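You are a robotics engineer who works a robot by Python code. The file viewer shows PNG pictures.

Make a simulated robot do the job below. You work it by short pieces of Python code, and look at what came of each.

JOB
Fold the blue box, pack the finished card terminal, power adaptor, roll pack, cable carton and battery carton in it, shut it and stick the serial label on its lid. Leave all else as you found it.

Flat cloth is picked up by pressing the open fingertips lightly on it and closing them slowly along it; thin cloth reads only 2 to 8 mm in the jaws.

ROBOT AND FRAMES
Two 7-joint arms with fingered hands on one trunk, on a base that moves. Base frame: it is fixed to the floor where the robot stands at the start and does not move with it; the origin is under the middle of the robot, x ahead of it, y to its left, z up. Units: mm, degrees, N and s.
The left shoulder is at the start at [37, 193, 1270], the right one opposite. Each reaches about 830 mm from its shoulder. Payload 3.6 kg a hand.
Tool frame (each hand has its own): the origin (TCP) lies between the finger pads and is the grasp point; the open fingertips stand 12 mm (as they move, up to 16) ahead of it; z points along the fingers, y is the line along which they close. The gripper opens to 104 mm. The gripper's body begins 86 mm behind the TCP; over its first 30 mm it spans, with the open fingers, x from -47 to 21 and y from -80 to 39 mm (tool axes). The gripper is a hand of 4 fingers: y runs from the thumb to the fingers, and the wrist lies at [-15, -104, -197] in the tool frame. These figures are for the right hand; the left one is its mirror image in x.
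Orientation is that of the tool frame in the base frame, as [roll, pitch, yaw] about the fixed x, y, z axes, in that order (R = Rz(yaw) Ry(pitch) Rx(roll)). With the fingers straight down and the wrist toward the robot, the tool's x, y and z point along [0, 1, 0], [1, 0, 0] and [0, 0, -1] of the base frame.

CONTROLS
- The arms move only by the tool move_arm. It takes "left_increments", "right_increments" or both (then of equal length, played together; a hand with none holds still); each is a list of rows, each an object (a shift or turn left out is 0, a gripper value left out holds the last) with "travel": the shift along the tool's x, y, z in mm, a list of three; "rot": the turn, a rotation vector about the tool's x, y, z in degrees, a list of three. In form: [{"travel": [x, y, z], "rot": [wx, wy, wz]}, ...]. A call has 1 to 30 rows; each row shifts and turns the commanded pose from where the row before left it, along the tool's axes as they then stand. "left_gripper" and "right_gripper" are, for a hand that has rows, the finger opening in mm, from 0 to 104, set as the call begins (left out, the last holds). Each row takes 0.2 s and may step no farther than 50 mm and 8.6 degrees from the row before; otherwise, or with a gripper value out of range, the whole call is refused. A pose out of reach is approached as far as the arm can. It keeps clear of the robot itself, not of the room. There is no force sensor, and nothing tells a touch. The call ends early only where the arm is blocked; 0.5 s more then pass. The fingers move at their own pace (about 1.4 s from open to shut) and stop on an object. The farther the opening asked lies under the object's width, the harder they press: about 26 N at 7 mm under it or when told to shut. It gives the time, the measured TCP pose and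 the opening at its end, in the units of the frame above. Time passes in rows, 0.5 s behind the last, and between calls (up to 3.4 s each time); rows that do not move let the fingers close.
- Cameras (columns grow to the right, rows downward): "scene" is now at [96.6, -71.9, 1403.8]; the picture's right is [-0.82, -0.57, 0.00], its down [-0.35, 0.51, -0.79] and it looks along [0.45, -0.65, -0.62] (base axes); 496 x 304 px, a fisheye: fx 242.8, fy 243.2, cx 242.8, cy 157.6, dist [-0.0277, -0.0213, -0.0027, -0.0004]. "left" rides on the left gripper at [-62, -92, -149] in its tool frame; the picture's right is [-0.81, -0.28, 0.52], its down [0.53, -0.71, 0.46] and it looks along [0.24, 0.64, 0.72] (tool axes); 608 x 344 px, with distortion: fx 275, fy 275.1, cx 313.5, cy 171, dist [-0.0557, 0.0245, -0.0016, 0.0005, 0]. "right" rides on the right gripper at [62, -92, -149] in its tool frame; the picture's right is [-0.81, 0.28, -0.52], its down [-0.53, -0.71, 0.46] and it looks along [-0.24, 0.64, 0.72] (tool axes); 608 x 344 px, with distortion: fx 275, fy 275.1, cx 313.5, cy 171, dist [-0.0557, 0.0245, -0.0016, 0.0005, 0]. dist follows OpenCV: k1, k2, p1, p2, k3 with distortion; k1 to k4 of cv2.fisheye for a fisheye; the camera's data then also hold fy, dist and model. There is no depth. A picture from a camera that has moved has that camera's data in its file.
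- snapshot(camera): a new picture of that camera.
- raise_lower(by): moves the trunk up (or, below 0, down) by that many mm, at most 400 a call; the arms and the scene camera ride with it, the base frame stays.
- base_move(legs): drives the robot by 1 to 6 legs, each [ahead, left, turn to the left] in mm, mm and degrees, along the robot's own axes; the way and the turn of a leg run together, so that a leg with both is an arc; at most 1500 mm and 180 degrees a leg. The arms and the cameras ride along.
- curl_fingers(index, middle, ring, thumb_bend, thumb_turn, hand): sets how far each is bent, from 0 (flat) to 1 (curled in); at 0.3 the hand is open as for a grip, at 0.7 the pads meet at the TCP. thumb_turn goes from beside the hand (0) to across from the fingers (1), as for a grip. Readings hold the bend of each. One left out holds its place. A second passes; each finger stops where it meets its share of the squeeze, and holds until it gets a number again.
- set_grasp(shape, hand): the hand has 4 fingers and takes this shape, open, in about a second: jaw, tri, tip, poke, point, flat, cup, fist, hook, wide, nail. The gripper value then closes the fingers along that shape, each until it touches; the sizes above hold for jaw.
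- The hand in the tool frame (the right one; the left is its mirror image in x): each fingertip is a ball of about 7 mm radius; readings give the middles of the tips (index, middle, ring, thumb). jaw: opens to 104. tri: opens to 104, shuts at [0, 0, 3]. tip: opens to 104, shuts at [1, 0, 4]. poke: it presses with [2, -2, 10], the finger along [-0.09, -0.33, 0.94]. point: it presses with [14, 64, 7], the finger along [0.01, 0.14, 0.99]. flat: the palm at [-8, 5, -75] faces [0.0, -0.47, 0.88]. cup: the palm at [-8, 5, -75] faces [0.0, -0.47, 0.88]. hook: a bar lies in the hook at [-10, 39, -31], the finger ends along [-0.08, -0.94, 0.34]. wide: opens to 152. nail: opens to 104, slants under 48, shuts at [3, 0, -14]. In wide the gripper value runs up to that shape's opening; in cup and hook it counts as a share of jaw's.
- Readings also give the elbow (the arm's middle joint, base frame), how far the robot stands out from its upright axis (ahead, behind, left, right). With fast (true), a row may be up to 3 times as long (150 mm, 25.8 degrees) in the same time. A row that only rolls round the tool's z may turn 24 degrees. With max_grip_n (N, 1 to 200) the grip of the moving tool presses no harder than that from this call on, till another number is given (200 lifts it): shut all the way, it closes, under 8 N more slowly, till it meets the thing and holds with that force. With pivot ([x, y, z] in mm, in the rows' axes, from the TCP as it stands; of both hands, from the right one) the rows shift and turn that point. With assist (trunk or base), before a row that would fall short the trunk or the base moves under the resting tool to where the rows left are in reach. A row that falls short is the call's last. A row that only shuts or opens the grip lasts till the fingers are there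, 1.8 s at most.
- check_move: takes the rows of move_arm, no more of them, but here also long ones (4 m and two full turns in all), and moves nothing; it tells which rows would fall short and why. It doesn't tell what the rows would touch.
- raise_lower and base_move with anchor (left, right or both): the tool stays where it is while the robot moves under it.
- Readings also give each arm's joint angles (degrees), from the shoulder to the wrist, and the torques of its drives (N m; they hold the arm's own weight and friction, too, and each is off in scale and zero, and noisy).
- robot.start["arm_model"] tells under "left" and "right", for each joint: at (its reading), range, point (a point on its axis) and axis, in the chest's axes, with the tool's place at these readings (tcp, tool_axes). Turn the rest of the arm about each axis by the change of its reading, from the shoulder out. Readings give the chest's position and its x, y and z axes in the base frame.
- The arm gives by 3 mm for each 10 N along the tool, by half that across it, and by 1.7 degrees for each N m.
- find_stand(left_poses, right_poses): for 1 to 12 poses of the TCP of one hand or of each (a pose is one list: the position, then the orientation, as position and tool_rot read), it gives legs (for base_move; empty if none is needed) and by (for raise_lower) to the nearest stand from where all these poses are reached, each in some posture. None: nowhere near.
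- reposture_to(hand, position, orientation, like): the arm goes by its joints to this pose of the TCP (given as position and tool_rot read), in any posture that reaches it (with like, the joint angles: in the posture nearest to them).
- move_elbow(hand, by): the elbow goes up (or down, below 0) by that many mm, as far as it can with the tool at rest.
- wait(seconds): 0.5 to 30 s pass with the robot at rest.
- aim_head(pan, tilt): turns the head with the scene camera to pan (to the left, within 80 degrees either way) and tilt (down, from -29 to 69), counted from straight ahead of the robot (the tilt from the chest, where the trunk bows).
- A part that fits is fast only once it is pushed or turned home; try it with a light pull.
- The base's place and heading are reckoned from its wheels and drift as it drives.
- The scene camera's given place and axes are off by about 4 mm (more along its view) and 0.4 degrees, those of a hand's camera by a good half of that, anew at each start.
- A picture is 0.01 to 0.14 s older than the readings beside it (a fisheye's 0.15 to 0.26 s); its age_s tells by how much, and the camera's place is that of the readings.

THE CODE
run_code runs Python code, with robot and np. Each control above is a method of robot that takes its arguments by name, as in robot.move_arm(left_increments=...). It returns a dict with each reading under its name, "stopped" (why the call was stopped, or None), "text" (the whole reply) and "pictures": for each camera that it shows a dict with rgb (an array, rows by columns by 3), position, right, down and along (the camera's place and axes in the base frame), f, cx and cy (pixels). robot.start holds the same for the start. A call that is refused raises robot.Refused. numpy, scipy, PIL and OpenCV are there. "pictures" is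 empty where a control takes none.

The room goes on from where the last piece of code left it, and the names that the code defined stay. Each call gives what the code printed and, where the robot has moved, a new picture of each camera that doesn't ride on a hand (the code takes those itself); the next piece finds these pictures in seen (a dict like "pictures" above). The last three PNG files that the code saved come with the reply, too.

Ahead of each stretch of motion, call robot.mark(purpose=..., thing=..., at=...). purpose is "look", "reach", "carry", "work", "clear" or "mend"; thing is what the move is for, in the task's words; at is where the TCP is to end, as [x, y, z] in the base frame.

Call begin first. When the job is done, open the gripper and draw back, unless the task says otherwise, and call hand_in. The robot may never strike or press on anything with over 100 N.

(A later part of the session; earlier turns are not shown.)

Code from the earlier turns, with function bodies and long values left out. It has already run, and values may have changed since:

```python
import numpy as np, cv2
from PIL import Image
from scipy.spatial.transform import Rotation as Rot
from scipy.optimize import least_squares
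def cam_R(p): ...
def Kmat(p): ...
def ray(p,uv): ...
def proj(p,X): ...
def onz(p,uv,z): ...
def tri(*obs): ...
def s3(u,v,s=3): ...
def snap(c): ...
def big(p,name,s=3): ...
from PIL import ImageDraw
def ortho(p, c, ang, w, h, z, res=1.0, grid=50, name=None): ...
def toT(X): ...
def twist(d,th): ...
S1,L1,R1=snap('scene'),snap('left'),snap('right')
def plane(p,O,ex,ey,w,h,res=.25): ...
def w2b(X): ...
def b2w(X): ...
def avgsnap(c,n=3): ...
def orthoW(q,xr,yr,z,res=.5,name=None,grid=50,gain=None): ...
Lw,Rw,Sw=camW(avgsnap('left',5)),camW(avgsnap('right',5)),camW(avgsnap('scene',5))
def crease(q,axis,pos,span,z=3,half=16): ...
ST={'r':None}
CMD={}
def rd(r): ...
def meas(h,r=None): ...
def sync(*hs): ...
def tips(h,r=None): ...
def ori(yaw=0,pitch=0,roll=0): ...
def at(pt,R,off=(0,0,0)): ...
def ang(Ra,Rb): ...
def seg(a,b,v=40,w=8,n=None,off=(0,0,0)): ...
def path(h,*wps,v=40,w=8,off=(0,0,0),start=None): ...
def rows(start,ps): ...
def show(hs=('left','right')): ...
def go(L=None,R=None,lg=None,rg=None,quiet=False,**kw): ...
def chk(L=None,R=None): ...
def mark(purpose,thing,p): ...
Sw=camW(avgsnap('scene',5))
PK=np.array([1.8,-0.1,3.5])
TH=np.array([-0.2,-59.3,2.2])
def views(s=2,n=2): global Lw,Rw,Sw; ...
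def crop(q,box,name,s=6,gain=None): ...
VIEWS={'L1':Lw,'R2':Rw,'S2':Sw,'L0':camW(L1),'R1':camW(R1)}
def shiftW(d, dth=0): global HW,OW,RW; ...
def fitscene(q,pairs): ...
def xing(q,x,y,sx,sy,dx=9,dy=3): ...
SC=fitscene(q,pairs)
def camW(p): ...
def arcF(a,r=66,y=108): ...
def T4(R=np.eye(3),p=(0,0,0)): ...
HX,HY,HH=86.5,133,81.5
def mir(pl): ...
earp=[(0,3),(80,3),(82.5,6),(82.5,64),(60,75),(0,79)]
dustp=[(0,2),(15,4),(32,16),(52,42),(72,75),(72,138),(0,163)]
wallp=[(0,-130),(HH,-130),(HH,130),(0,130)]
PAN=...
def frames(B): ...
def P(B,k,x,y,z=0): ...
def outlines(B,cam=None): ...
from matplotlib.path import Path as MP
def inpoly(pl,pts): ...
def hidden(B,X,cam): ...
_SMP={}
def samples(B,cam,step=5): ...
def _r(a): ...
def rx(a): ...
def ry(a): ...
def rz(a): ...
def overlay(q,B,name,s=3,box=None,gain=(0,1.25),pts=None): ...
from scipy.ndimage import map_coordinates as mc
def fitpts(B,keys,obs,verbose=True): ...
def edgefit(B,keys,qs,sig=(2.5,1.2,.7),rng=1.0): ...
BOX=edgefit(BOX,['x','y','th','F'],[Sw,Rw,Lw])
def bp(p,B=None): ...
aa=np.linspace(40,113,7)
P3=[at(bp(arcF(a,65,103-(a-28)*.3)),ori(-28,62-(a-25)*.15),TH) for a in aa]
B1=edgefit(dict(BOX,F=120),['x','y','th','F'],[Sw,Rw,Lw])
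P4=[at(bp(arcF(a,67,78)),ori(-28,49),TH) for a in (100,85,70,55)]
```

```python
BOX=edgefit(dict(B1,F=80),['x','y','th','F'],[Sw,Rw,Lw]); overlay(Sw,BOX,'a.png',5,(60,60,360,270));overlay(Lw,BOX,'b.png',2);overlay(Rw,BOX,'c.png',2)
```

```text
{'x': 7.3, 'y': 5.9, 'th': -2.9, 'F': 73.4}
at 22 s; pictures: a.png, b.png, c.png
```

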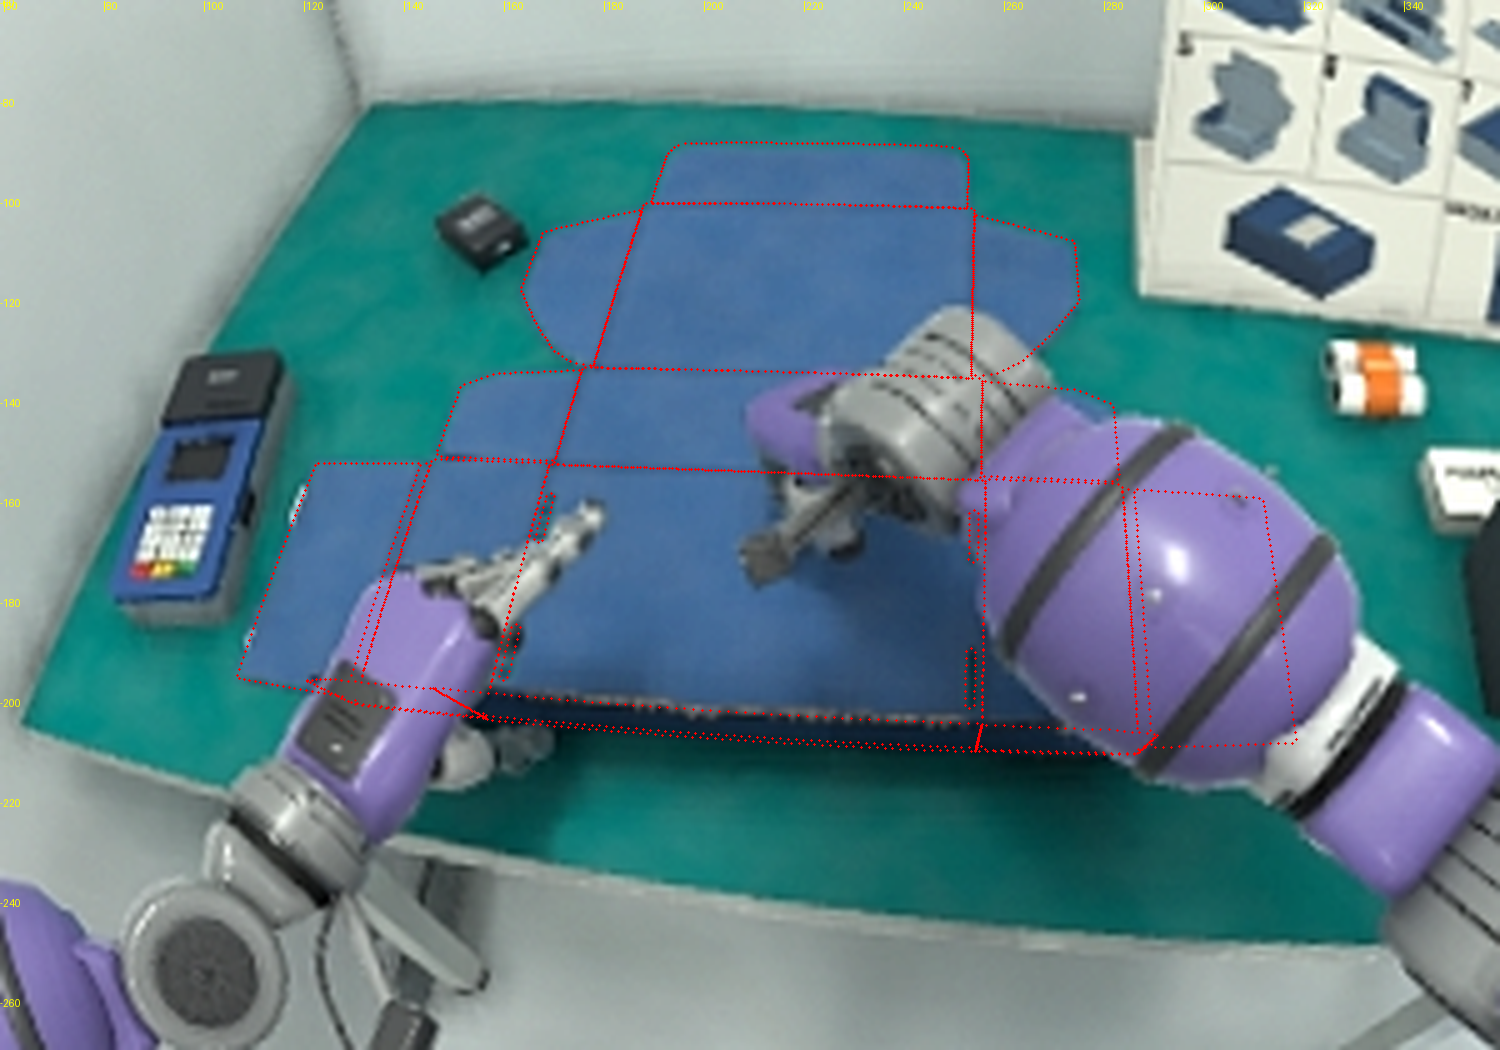

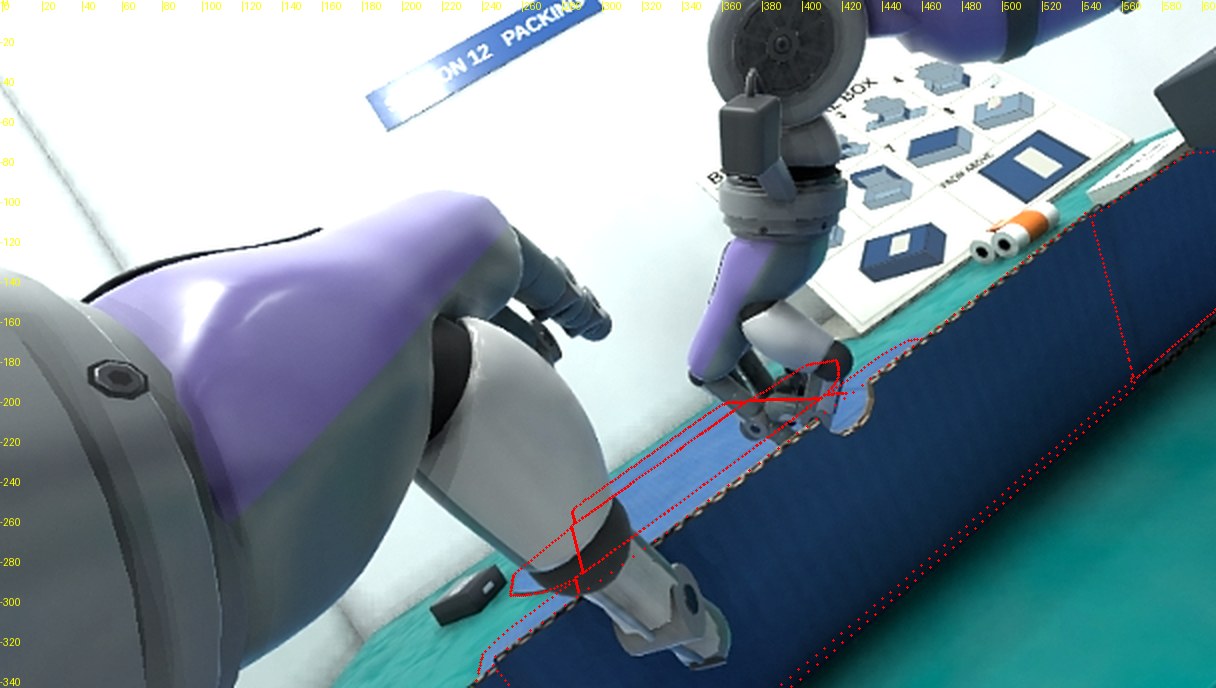

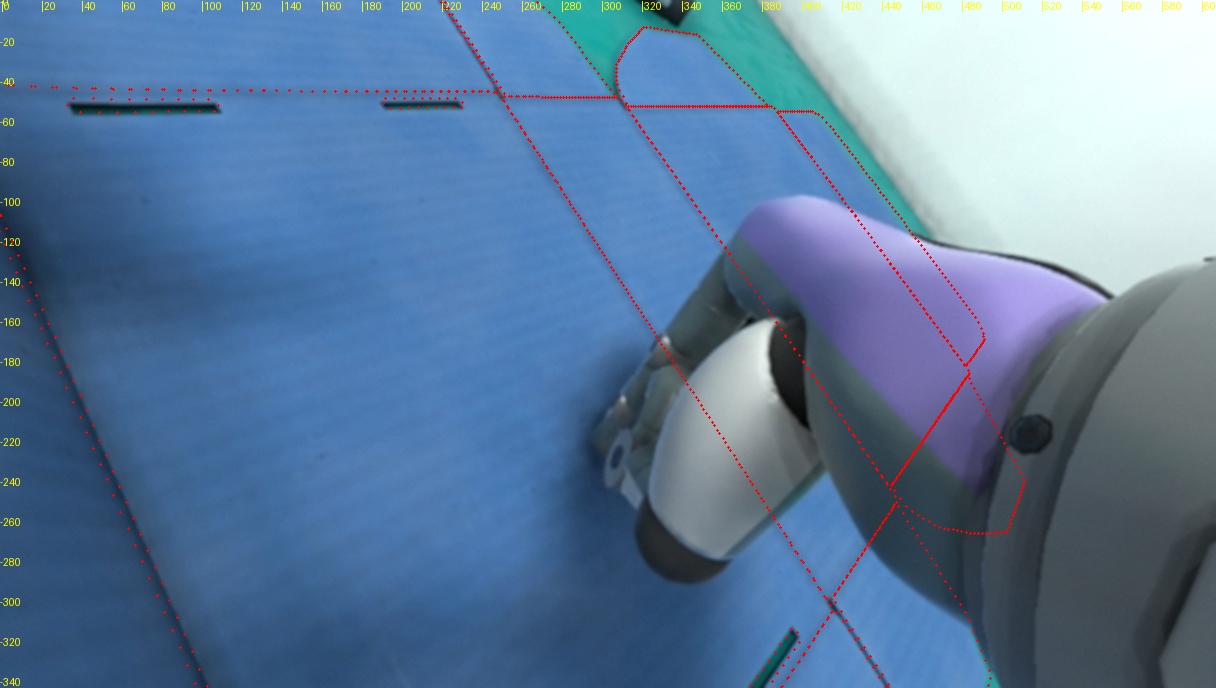

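```python
hp=CMD['right'][0]+CMD['right'][1]@PK; print(hp)
aa=[66,80,92,103,113,121,127.5]
P5=[at(bp(arcF(a,66,76)),ori(-22,49-(a-66)*.12),TH) for a in aa]
RH=seg(CMD['right'],at(hp,ori(72,0),PK),off=PK,n=6)
chk(P5,RH)
mark('work','blue box',P5[-1][0])
go(P5,RH); views()
B1=edgefit(dict(BOX,F=133),['x','y','th','F'],[Sw,Rw,Lw]); overlay(Sw,B1,'a.png',5,(60,60,360,270));overlay(Lw,B1,'b.png',2);overlay(Rw,B1,'c.png',2)
```

```text
[ 34.2 -32.3   1.6]
every row is in reach
left fingertips at the last pose, as now bent (base frame): [[630.0, -638.0, 952.0], [599.0, -566.0, 948.0], [609.0, -551.0, 951.0], [587.0, -562.0, 874.0]]
right fingertips at the last pose, as now bent (base frame): [[569.0, -696.0, 822.0], [571.0, -708.0, 872.0], [577.0, -723.0, 880.0], [564.0, -695.0, 866.0]]
left tcp [ 3.5 68.7 95. ] meas-cmd [-1.2  0.5  0.1] rot err 0.7 open 101.9 elbow [-380.5  351.9  262.8] 
   tips [[45.3, 50.9, 131.4], [-23.4, 90.2, 129.0], [-25.0, 107.5, 132.2], [-38.5, 85.5, 54.0]] 
   q [26.8, 56.1, -49.4, 114.5, -47.1, -26.1, 96.2] tau [12.52, 5.28, 7.92, 2.95, -0.44, -0.59, 0.1]
right tcp [ 39.8 -29.6  13.6] meas-cmd [3.8 3.2 8.5] rot err 1.0 open 0.0 elbow [-206.1 -315.4  234.8] 
   tips [[38.0, -27.9, 10.5], [47.2, -37.0, 60.1], [60.8, -44.8, 68.6], [32.9, -31.3, 54.3]] 
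   q [60.6, 11.2, -55.6, 67.3, 61.7, -56.7, -36.4] tau [5.43, 1.06, 0.1, 0.94, -0.35, -1.7, 0.03]
{'x': 7.0, 'y': 3.7, 'th': -2.7, 'F': 133.0}
at 24 s; pictures: scene, a.png, b.png, c.png
```

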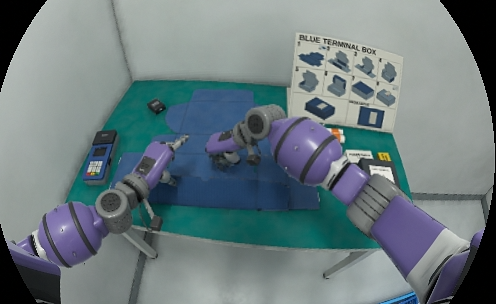

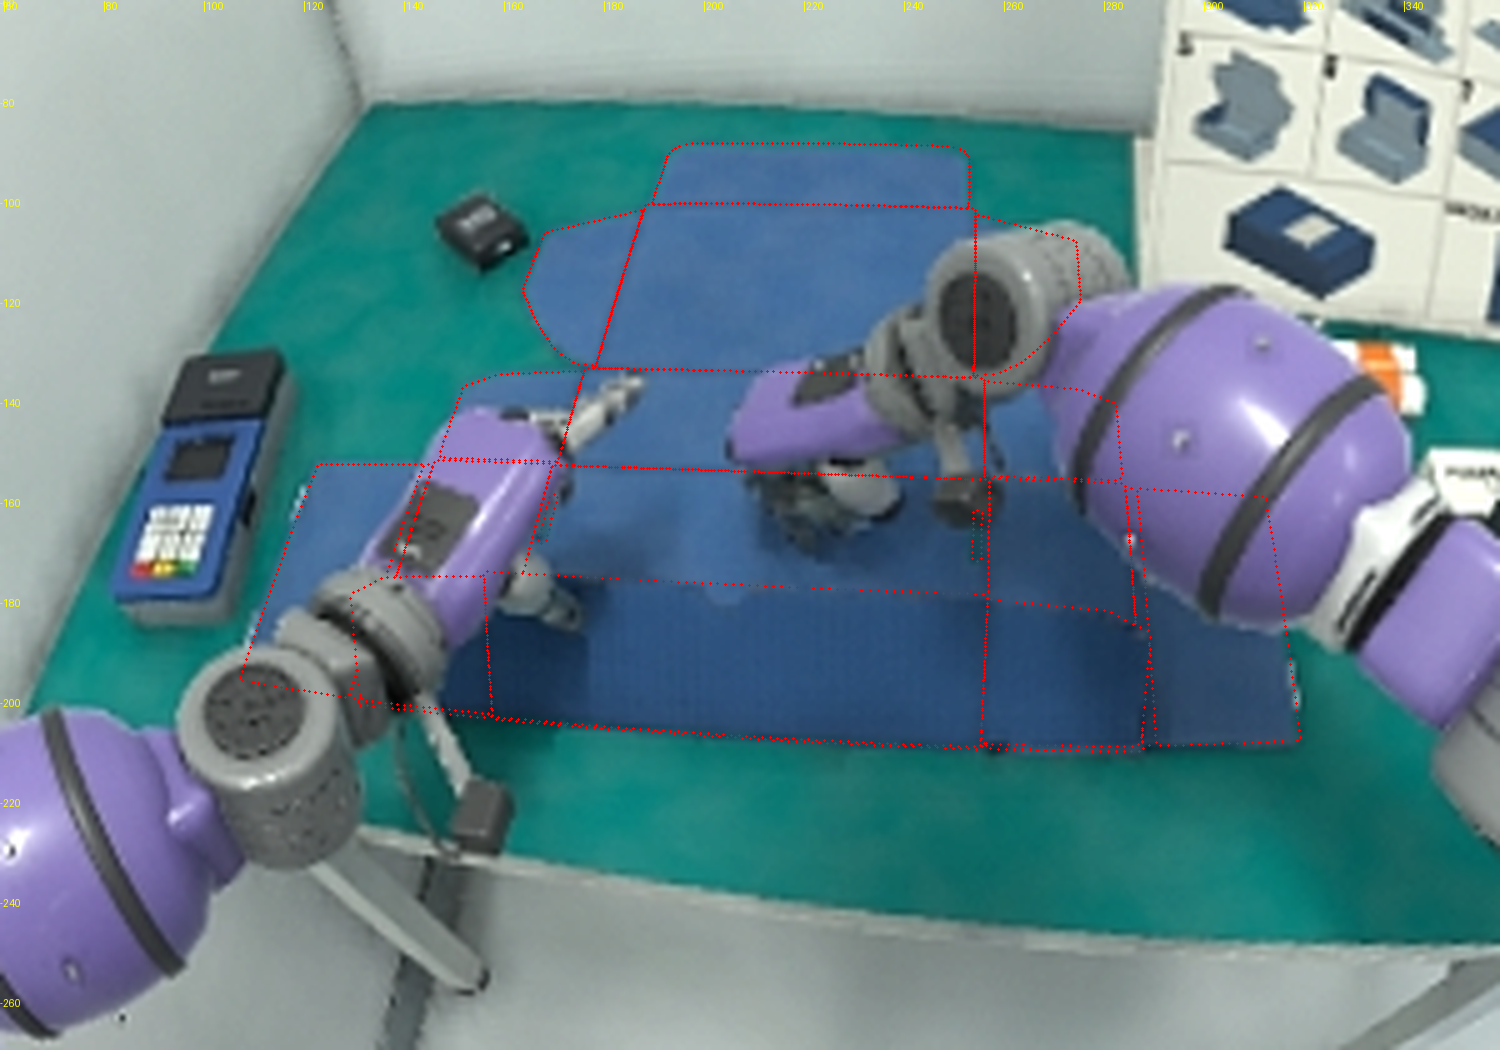

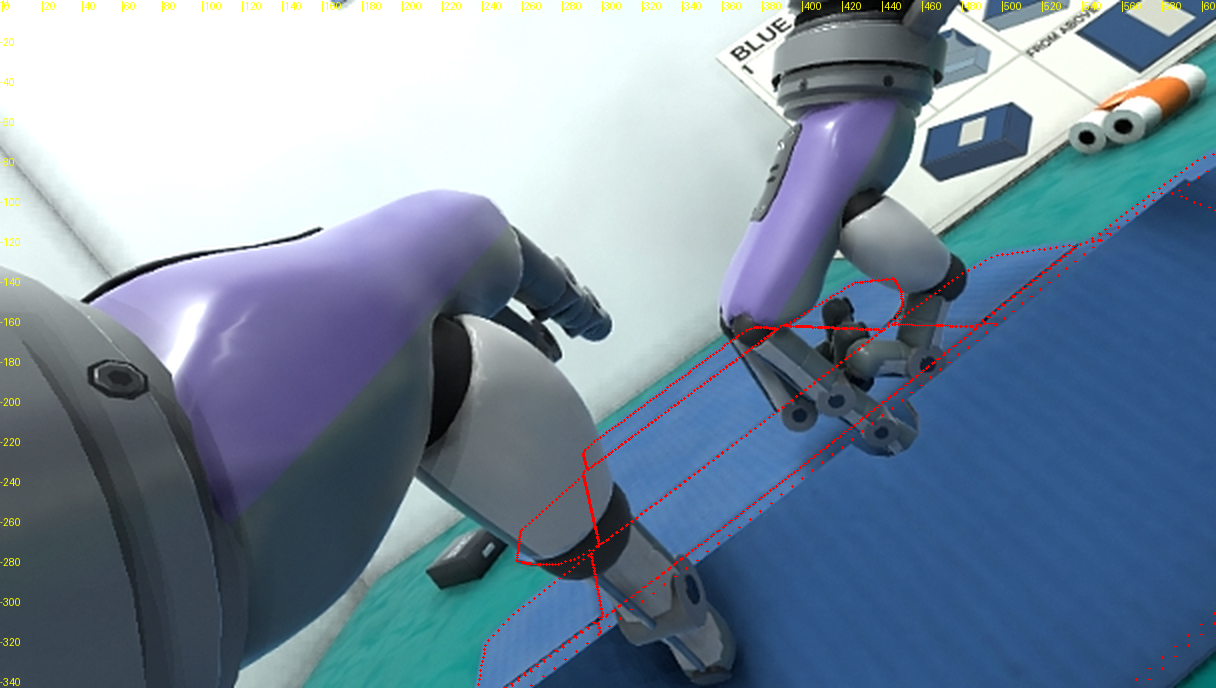

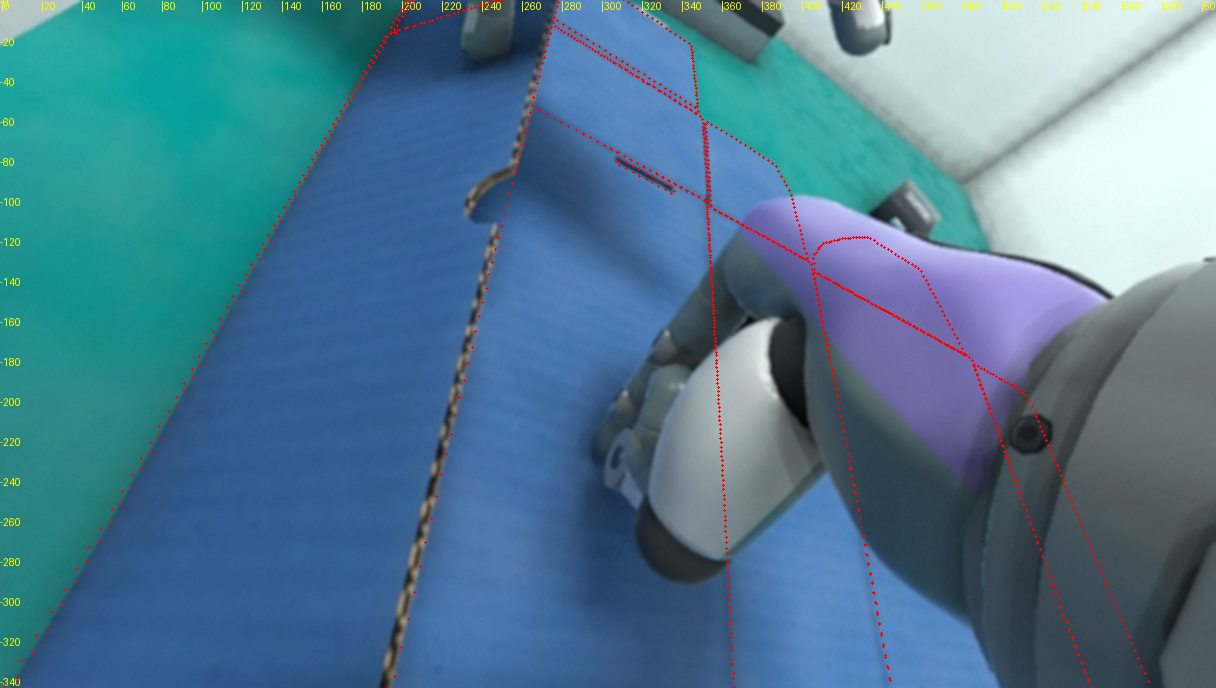

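```python
def planeimg(q,O,ex,ey,xr,yr,res,name,grid=20,gain=(0,1.3),pts=None):
    xs=np.arange(xr[0],xr[1],res); ys=np.arange(yr[1],yr[0],-res); XX,YY=np.meshgrid(xs,ys)
    uv=proj(q,O+XX.reshape(-1,1)*ex+YY.reshape(-1,1)*ey).astype(np.float32)
    im=cv2.remap(q['rgb'],uv[:,0].reshape(XX.shape),uv[:,1].reshape(XX.shape),cv2.INTER_CUBIC)
    I=Image.fromarray(np.clip((im.astype(float)-gain[0])*gain[1],0,255).astype(np.uint8)); d=ImageDraw.Draw(I)
    for x in np.arange(np.ceil(xr[0]/grid)*grid,xr[1],grid):
        u=(x-xr[0])/res; d.text((u-8,2),str(int(x)),fill='red')
        for y in np.arange(np.ceil(yr[0]/grid)*grid,yr[1],grid):
            v=(yr[1]-y)/res; d.line([u-3,v,u+3,v],fill='red'); d.line([u,v-3,u,v+3],fill='red')
    for y in np.arange(np.ceil(yr[0]/grid)*grid,yr[1],grid): d.text((2,(yr[1]-y)/res-5),str(int(y)),fill='red')
    I.save(name)
p,R=meas('right')
planeimg(Lw,p+R[:,0]*5,R[:,1],-R[:,2],(-160,70),(-20,230),.25,'a.png')
q=VIEWS['L3']; R=ori(30,0); p=np.array([37.1,-32.3,12.1])
planeimg(q,p+R[:,0]*5,R[:,1],-R[:,2],(-200,70),(-20,270),.25,'b.png')
```

```text
at 24 s; pictures: a.png, b.png
```

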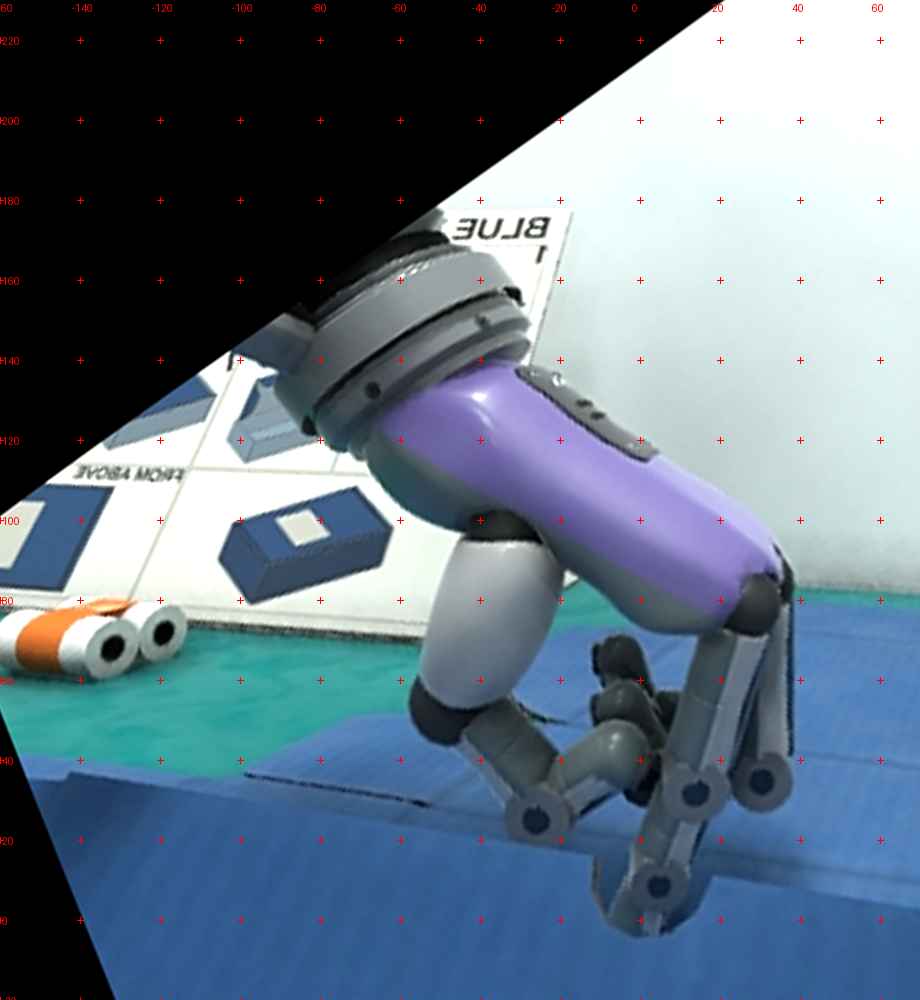

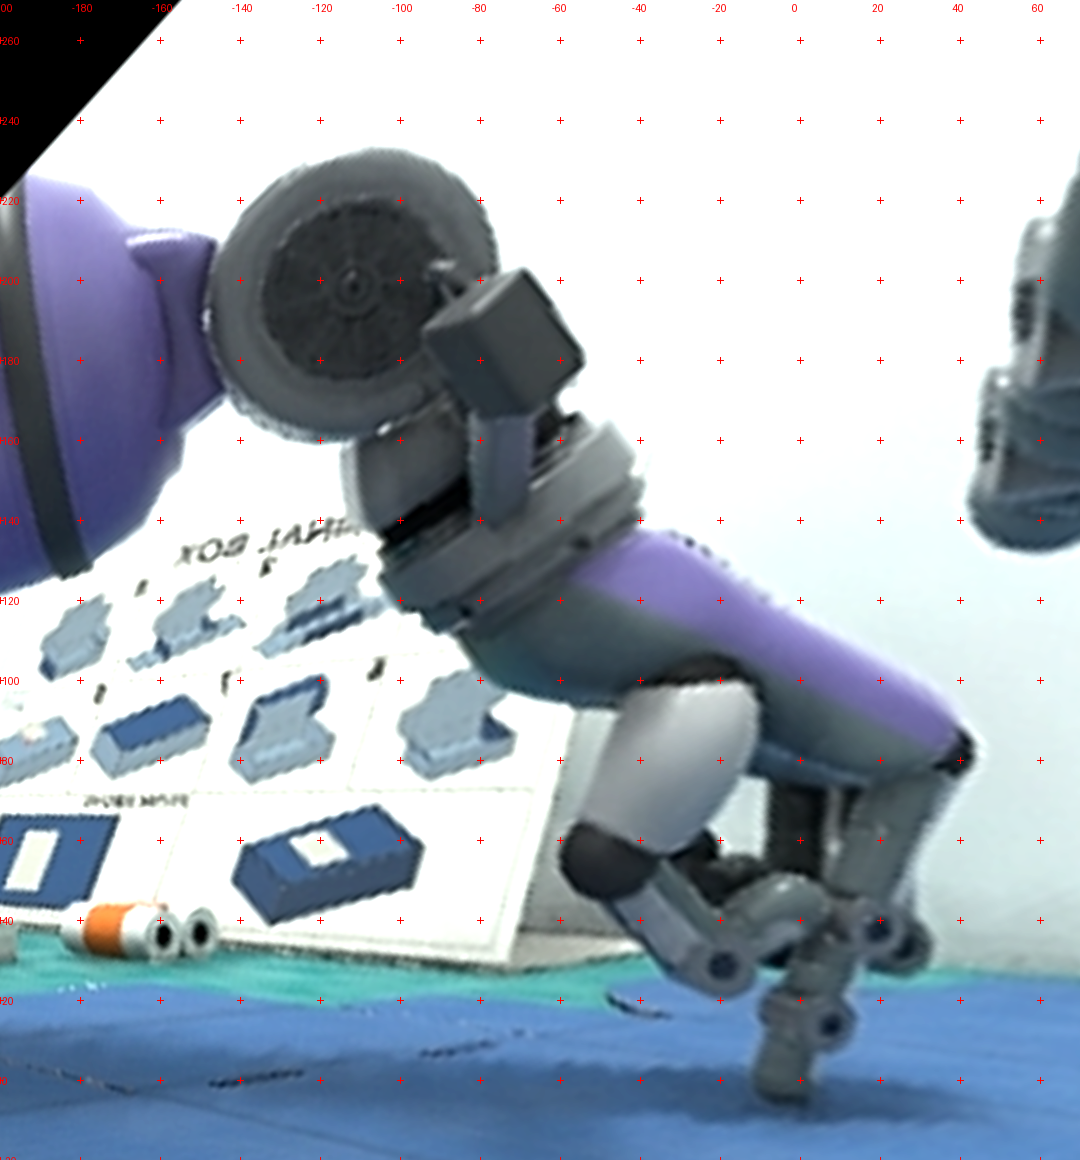

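```python
BOX.update(x=7.1,y=4.5,th=-2.8)
PL=[at(bp(arcF(a,68,76)),ori(-22,42+(127-a)*.1),TH) for a in (115,100,84)]
PL+=path('left',at([-110,120,120],ori(-10,35),TH),(np.array([20,225,190.]),ori(55,-5)),(np.array([70,230,130.]),ori(107,-40)),start=PL[-1],v=45,w=8.4)
PR=[CMD['right']]*3+path('right',(CMD['right'][0]+[0,0,30],CMD['right'][1],15),(np.array([-5,-150,110.]),ori(88,14)),v=35)
print(len(PL),len(PR)); chk(PL,PR);
```

```text
22 10
every row is in reach
left fingertips at the last pose, as now bent (base frame): [[775.0, -473.0, 911.0], [761.0, -484.0, 988.0], [747.0, -476.0, 996.0], [742.0, -557.0, 988.0]]
right fingertips at the last pose, as now bent (base frame): [[464.0, -762.0, 928.0], [462.0, -782.0, 975.0], [471.0, -796.0, 982.0], [452.0, -771.0, 969.0]]
at 24 s; pictures: scene
```

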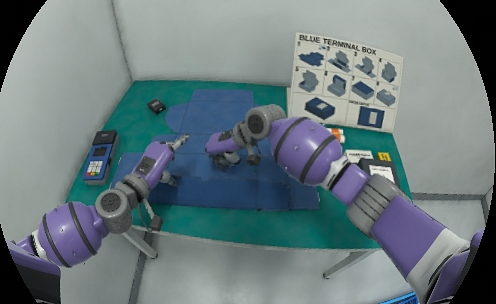

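```python
PL=[at(bp(arcF(a,68,76)),ori(-22,42+(127-a)*.1),TH) for a in (115,100,84)]
PL+=path('left',at([-105,120,115],ori(-10,35),TH),(np.array([10,215,160.]),ori(50,-5)),(np.array([70,230,130.]),ori(107,-40)),start=PL[-1],v=45,w=8.4)
mark('reach','blue box',PL[-1][0])
go(PL,PR)
rd(robot.set_grasp(shape='flat',hand='right'))
rd(robot.curl_fingers(index=0.7,middle=0.95,ring=0.95,thumb_bend=0.1,thumb_turn=0.0,hand='left'))
print(ST['r']['left_fingertips'],ST['r']['left_bend'],ST['r']['right_fingertips'],ST['r']['right_bend']); show()
views()
BOX=edgefit(dict(BOX,F=86),['x','y','th','F'],[Sw,Rw,Lw]); overlay(Sw,BOX,'a.png',5,(60,60,360,270));overlay(Lw,BOX,'b.png',2);overlay(Rw,BOX,'c.png',2)
```

```text
left tcp [ 72.2 230.6 130.1] meas-cmd [2.2 0.6 0.1] rot err 0.4 open 97.8 elbow [-238.6  279.7  275.2] 
   tips [[60.0, 271.9, 90.9], [54.8, 254.9, 168.1], [39.5, 252.1, 176.6], [85.7, 186.8, 168.3]] 
   q [59.3, 35.6, -19.0, 74.1, 44.4, -107.6, 114.1] tau [18.73, 3.96, 6.11, 3.48, 0.17, -0.03, 0.24]
right tcp [  -4.5 -149.2  110.8] meas-cmd [0.5 0.8 0.8] rot err 0.4 open 0.0 elbow [-248.5 -437.5  255.8] 
   tips [[-6.5, -148.9, 107.8], [4.5, -164.5, 155.0], [19.6, -170.1, 162.6], [-10.8, -161.8, 149.7]] 
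   q [55.8, 34.2, -42.7, 88.4, 91.4, -69.6, -59.4] tau [13.07, 3.44, 5.7, 3.29, 0.49, 0.31, 0.11]
[[-5.3, 11.9, 5.2], [10.1, -12.0, -50.1], [23.9, -14.9, -54.3], [-45.8, -73.5, -12.6]] [0.65, 0.95, 0.95, 0.18, 0.67] [[11.8, 96.1, -24.3], [-10.2, 106.4, -19.7], [-33.4, 96.9, -24.3], [40.1, 57.1, -47.0]] [0.0, 0.0, 0.0, 0.7, 0.0]
left tcp [ 72.  230.6 130. ] meas-cmd [2.  0.6 0. ] rot err 0.2 open 79.8 elbow [-238.3  279.5  277.4] 
   tips [[75.3, 237.6, 118.3], [55.7, 249.7, 176.1], [42.4, 246.1, 181.2], [130.1, 198.1, 186.8]] 
   q [59.2, 35.6, -19.0, 74.3, 44.3, -107.6, 114.1] tau [19.34, 4.2, 6.16, 3.54, 0.21, -0.1, 0.2]
right tcp [  -4.5 -149.2  110.7] meas-cmd [0.5 0.8 0.7] rot err 0.4 open 95.7 elbow [-248.5 -437.5  255.8] 
   tips [[-12.8, -61.2, 157.0], [9.6, -51.0, 155.1], [32.4, -62.3, 157.3], [-42.9, -103.3, 169.8]] 
   q [55.8, 34.2, -42.7, 88.4, 91.5, -69.6, -59.4] tau [12.65, 3.28, 5.8, 3.69, 0.55, 0.38, 0.1]
{'x': 7.6, 'y': 5.5, 'th': -3.0, 'F': 87.0}
at 32 s; pictures: scene, a.png, b.png, c.png
```

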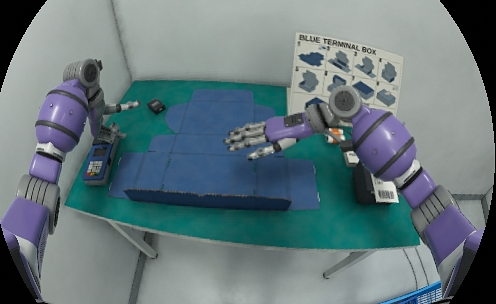

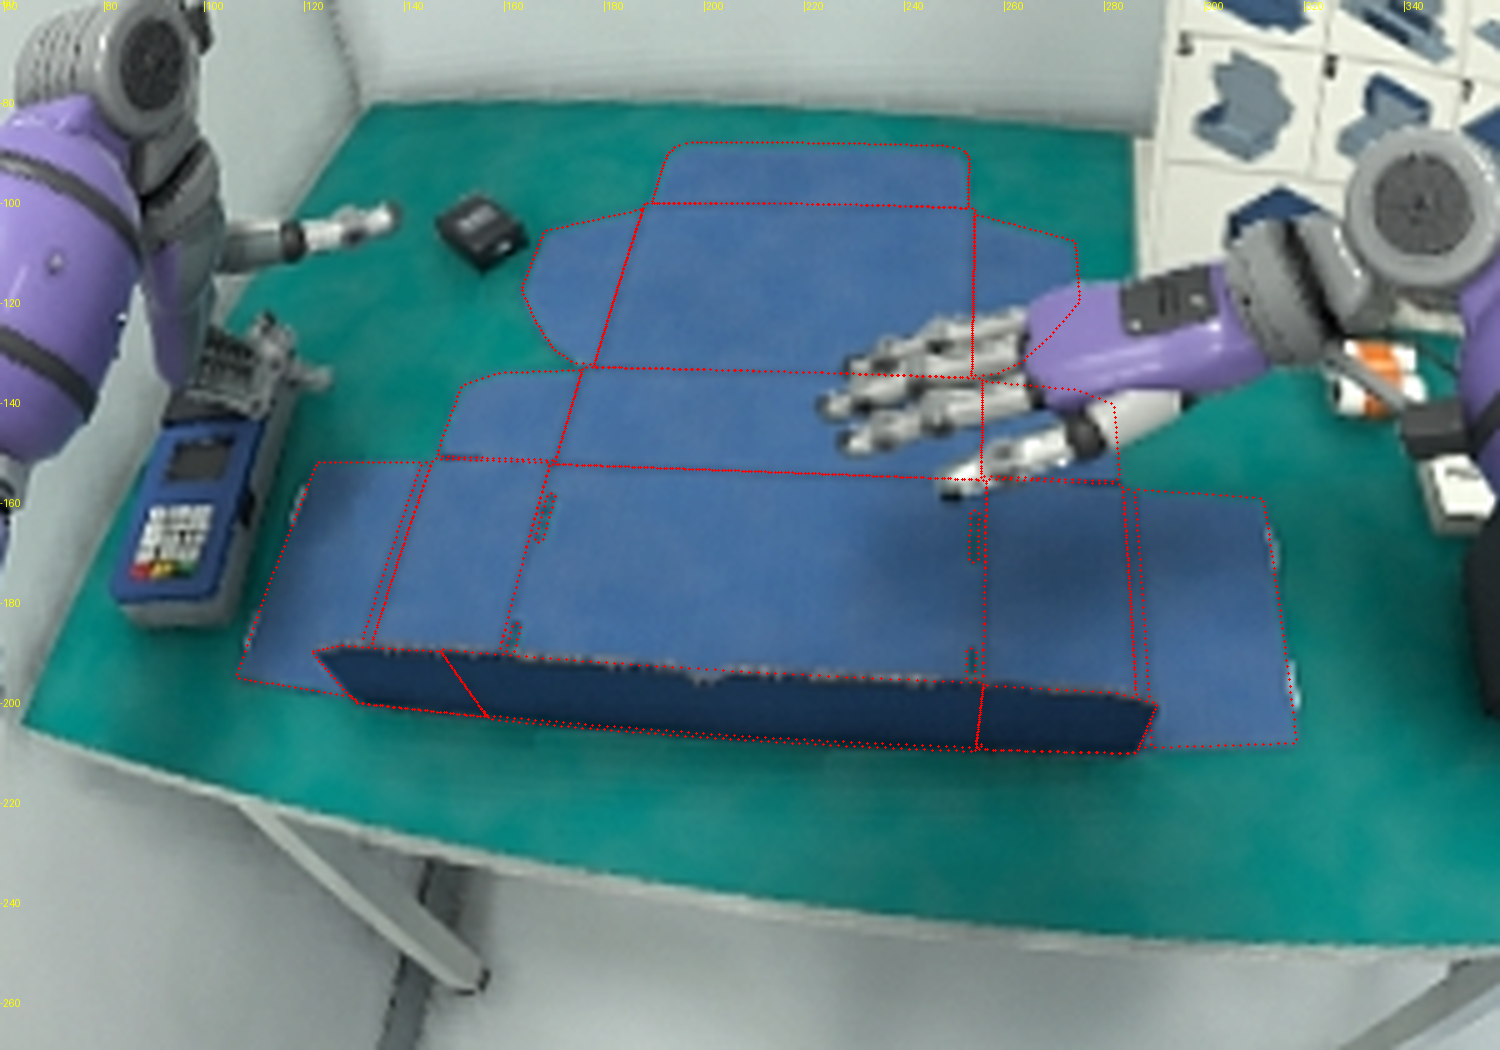

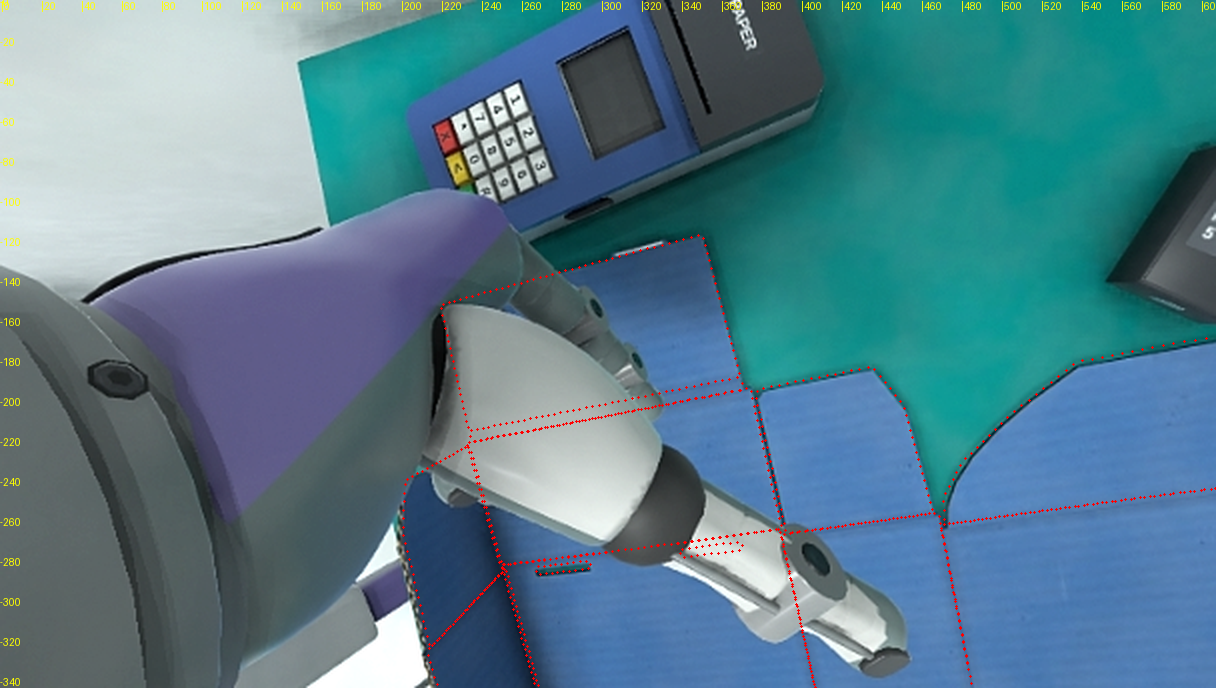

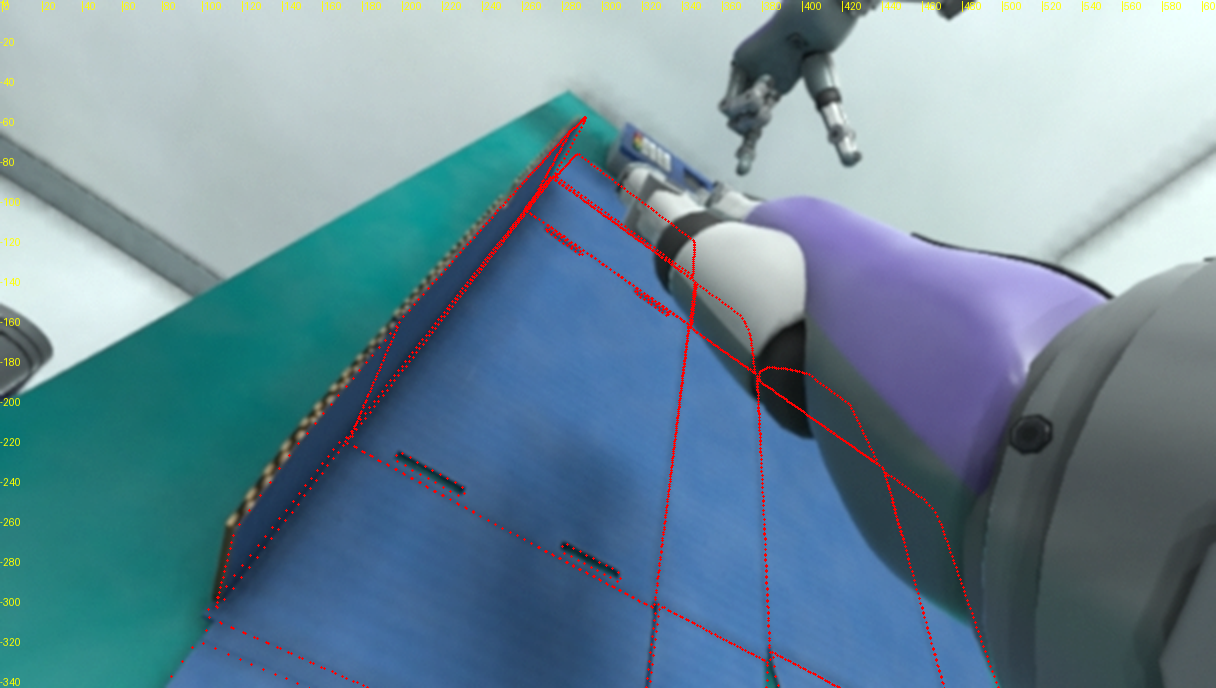

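```python
def fixS(q):
    q=dict(q); R0_=cam_R(q); R=R0_@Rot.from_rotvec(SC[:3],degrees=True).as_matrix()
    q.update(right=R[:,0],down=R[:,1],along=R[:,2],position=q['position']+R0_@SC[3:]); return q
VIEWS['S1']=camW(S1); VIEWS['S2']=fixS(VIEWS['S2']); VIEWS['S3']=fixS(VIEWS['S3']); VIEWS['L4']=Lw; VIEWS['R0']=None; del VIEWS['R0']
qR=VIEWS['R1']; qS=VIEWS['S1']; qS3=VIEWS['S3']
for k,a,b,c in [('label NL',(565,857),(1205,797),(1131,607)),('label NR',(722,960),(1264,787),(1196,607)),('label FL',(718,642),(1179,700),(1106,498)),('label FR',(845,728),(1236,697),(1171,499)),
  ('disp FL',(712,580),(1153,685),(1080,477)),('disp FR',(892,712),(1240,680),(1181,480)),('cable FL',(722,512),(1106,661),(1036,450)),('cable FR',(855,597),(1173,657),(1116,453)),('batt FL',(891,628),(1190,658),(1133,458)),('batt FR',(949,661),(1220,655),(1166,458))]:
    print(k,*tri((qR,s3(*a)),(qS,s3(*b)),(qS3,s3(*c))))
print('disp base NL',onz(qS,s3(1147,806),0),onz(qS3,s3(1075,607),0))
crop(qR,(150,100,340,330),'a.png',5); crop(qS,(335,190,440,280),'b.png',10)
```

```text
label NL [-112.4 -427.4   68.2] [1.7 2.1 3.7]
label NR [-121.6 -503.1   68.5] [0.3 0.3 0.5]
label FL [   1.1 -439.6   70.4] [0.9 1.4 2.3]
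label FR [  -8.1 -514.3   73.9] [1.2 2.2 0.9]
disp FL [  31.7 -423.    62.7] [2.  0.4 2.4]
disp FR [  13.4 -535.2   73.3] [0.5 3.  2.7]
cable FL [ 102.1 -410.7   18.4] [0.3 3.1 2.9]
cable FR [  97.2 -507.5   19. ] [1.5 2.6 3.9]
batt FL [  99.8 -540.3    7.3] [0.6 1.8 2.3]
batt FR [  93.8 -582.9   14.6] [2.4 0.7 2. ]
disp base NL [ -73.8 -406.     0. ] [ -76.5 -413.7    0. ]
at 32 s; pictures: a.png, b.png
```

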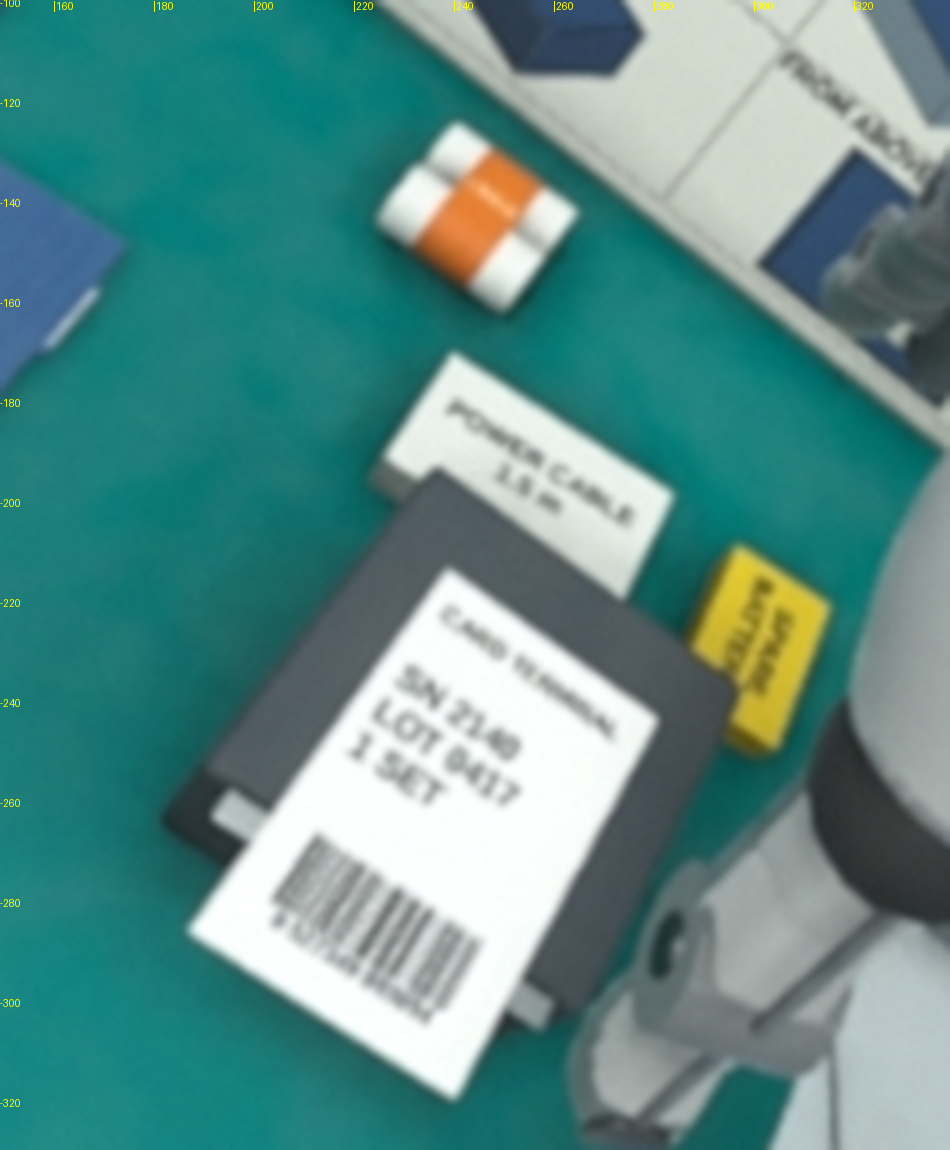

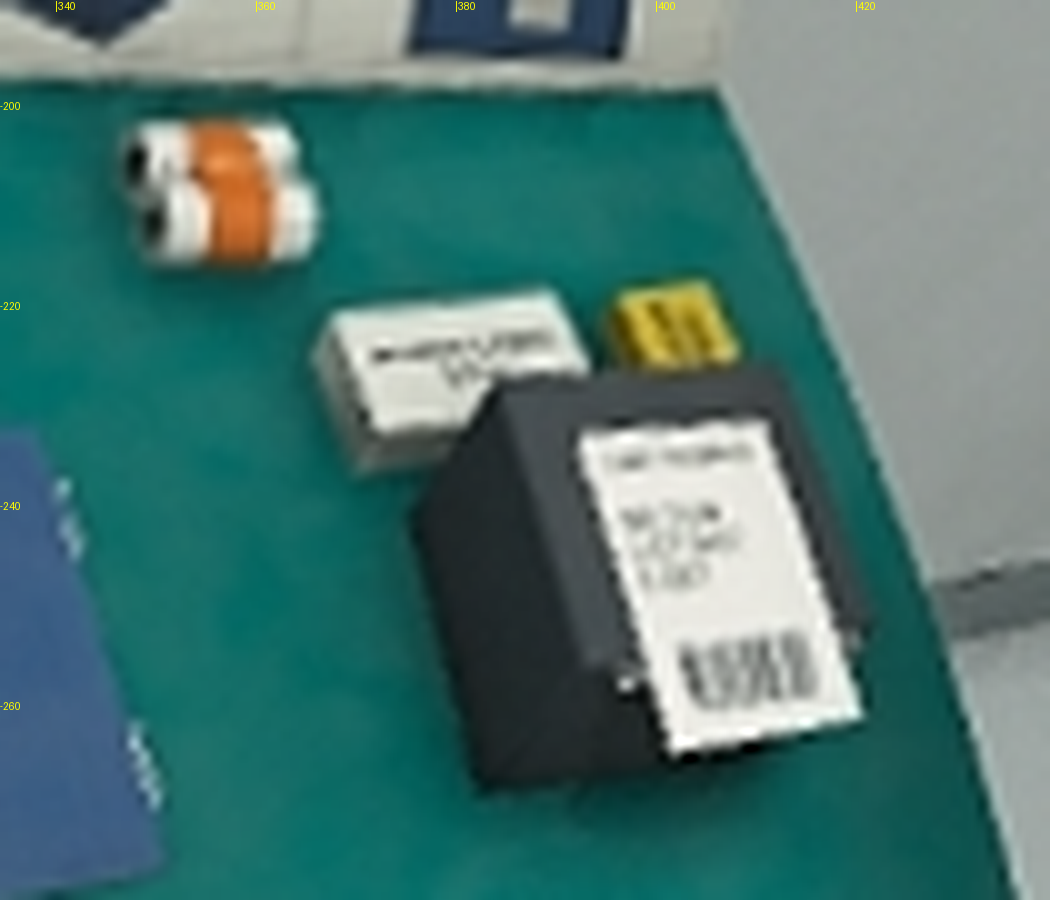

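```python
FM=np.array([-10.2,106.4,-19.7]); Rf=ori(87,17)
p0=bp([-18,-45,0])
mark('work','blue box',at(p0+[0,0,4],Rf,FM)[0])
go(R=path('right',at(p0+[0,0,22],Rf,FM)+(35,),at(p0+[0,0,4],Rf,FM)+(9,),off=FM))
print(ST['r']['right_fingertips'],ST['r']['left_fingertips'],ST['r']['left_bend'])
```

```text
right tcp [ -27.2 -134.3  -44.5] meas-cmd [ 0.7 -0.5  1.4] rot err 0.6 open 0.1 elbow [-281.9 -391.7  201.8] 
   tips [[-34.4, -48.9, 7.6], [-13.3, -38.3, 9.7], [9.0, -49.7, 7.7], [-65.6, -91.9, 17.2]] 
   q [44.3, 24.4, -42.1, 66.8, 93.2, -60.5, -85.6] tau [9.7, 2.06, 3.13, 3.24, 0.13, 0.12, 0.1]
[[11.3, 96.7, -24.2], [-9.3, 108.4, -22.6], [-32.1, 98.0, -23.6], [40.1, 57.1, -47.0]] [[-5.4, 6.5, 3.5], [10.1, -12.0, -50.1], [23.9, -14.9, -54.3], [-101.8, -52.9, -67.6]] [0.7, 0.95, 0.95, 0.04, 0.17]
at 34 s; pictures: scene
```

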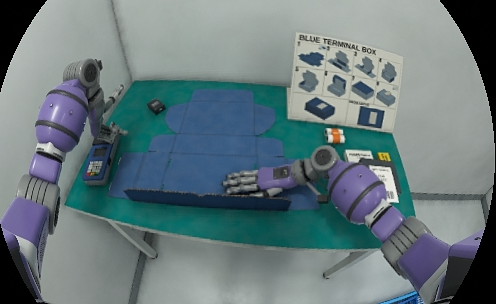

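```python
pA=p0+[0,0,-2]; Rf2=ori(85,17); pB=np.array([-120,-42,-2.])
mark('work','blue box',at(pB,Rf2,FM)[0])
go(R=path('right',at(pA,Rf,FM)+(6,),off=FM)+[at(pA,Rf,FM)]+seg(at(pA,Rf,FM),at(pB,Rf2,FM),n=8,off=FM))
print(ST['r']['right_fingertips'],ST['r']['left_fingertips'],ST['r']['left_bend'])
views()
B1=edgefit(dict(BOX,x=-100,th=-4),['x','y','th'],[Sw,Rw,Lw],sig=(5,2.5,1.2,.7)); overlay(Sw,B1,'a.png',5,(60,60,360,290));overlay(Lw,B1,'b.png',2);overlay(Rw,B1,'c.png',2)
```

```text
right tcp [-132.4 -137.   -45.9] meas-cmd [ 6.1 -0.3  6. ] rot err 2.2 open 0.1 elbow [-370.3 -447.2  195.3] 
   tips [[-136.3, -53.1, 8.0], [-112.3, -45.2, 7.4], [-91.4, -56.4, 8.1], [-166.0, -94.5, 16.5]] 
   q [26.6, 36.6, -42.3, 93.5, 89.6, -48.4, -75.9] tau [0.28, 6.58, -1.13, 0.62, -1.45, -2.03, -0.25]
[[12.5, 96.0, -24.2], [-10.5, 105.6, -20.1], [-32.5, 97.4, -23.6], [37.6, 56.9, -46.7]] [[-5.4, 6.5, 3.5], [10.1, -12.0, -50.1], [23.9, -14.9, -54.3], [-107.7, -41.4, -88.5]] [0.7, 0.95, 0.95, 0.14, 0.0]
{'x': -69.1, 'y': -1.9, 'th': -10.5}
at 37 s; pictures: scene, a.png, b.png, c.png
```

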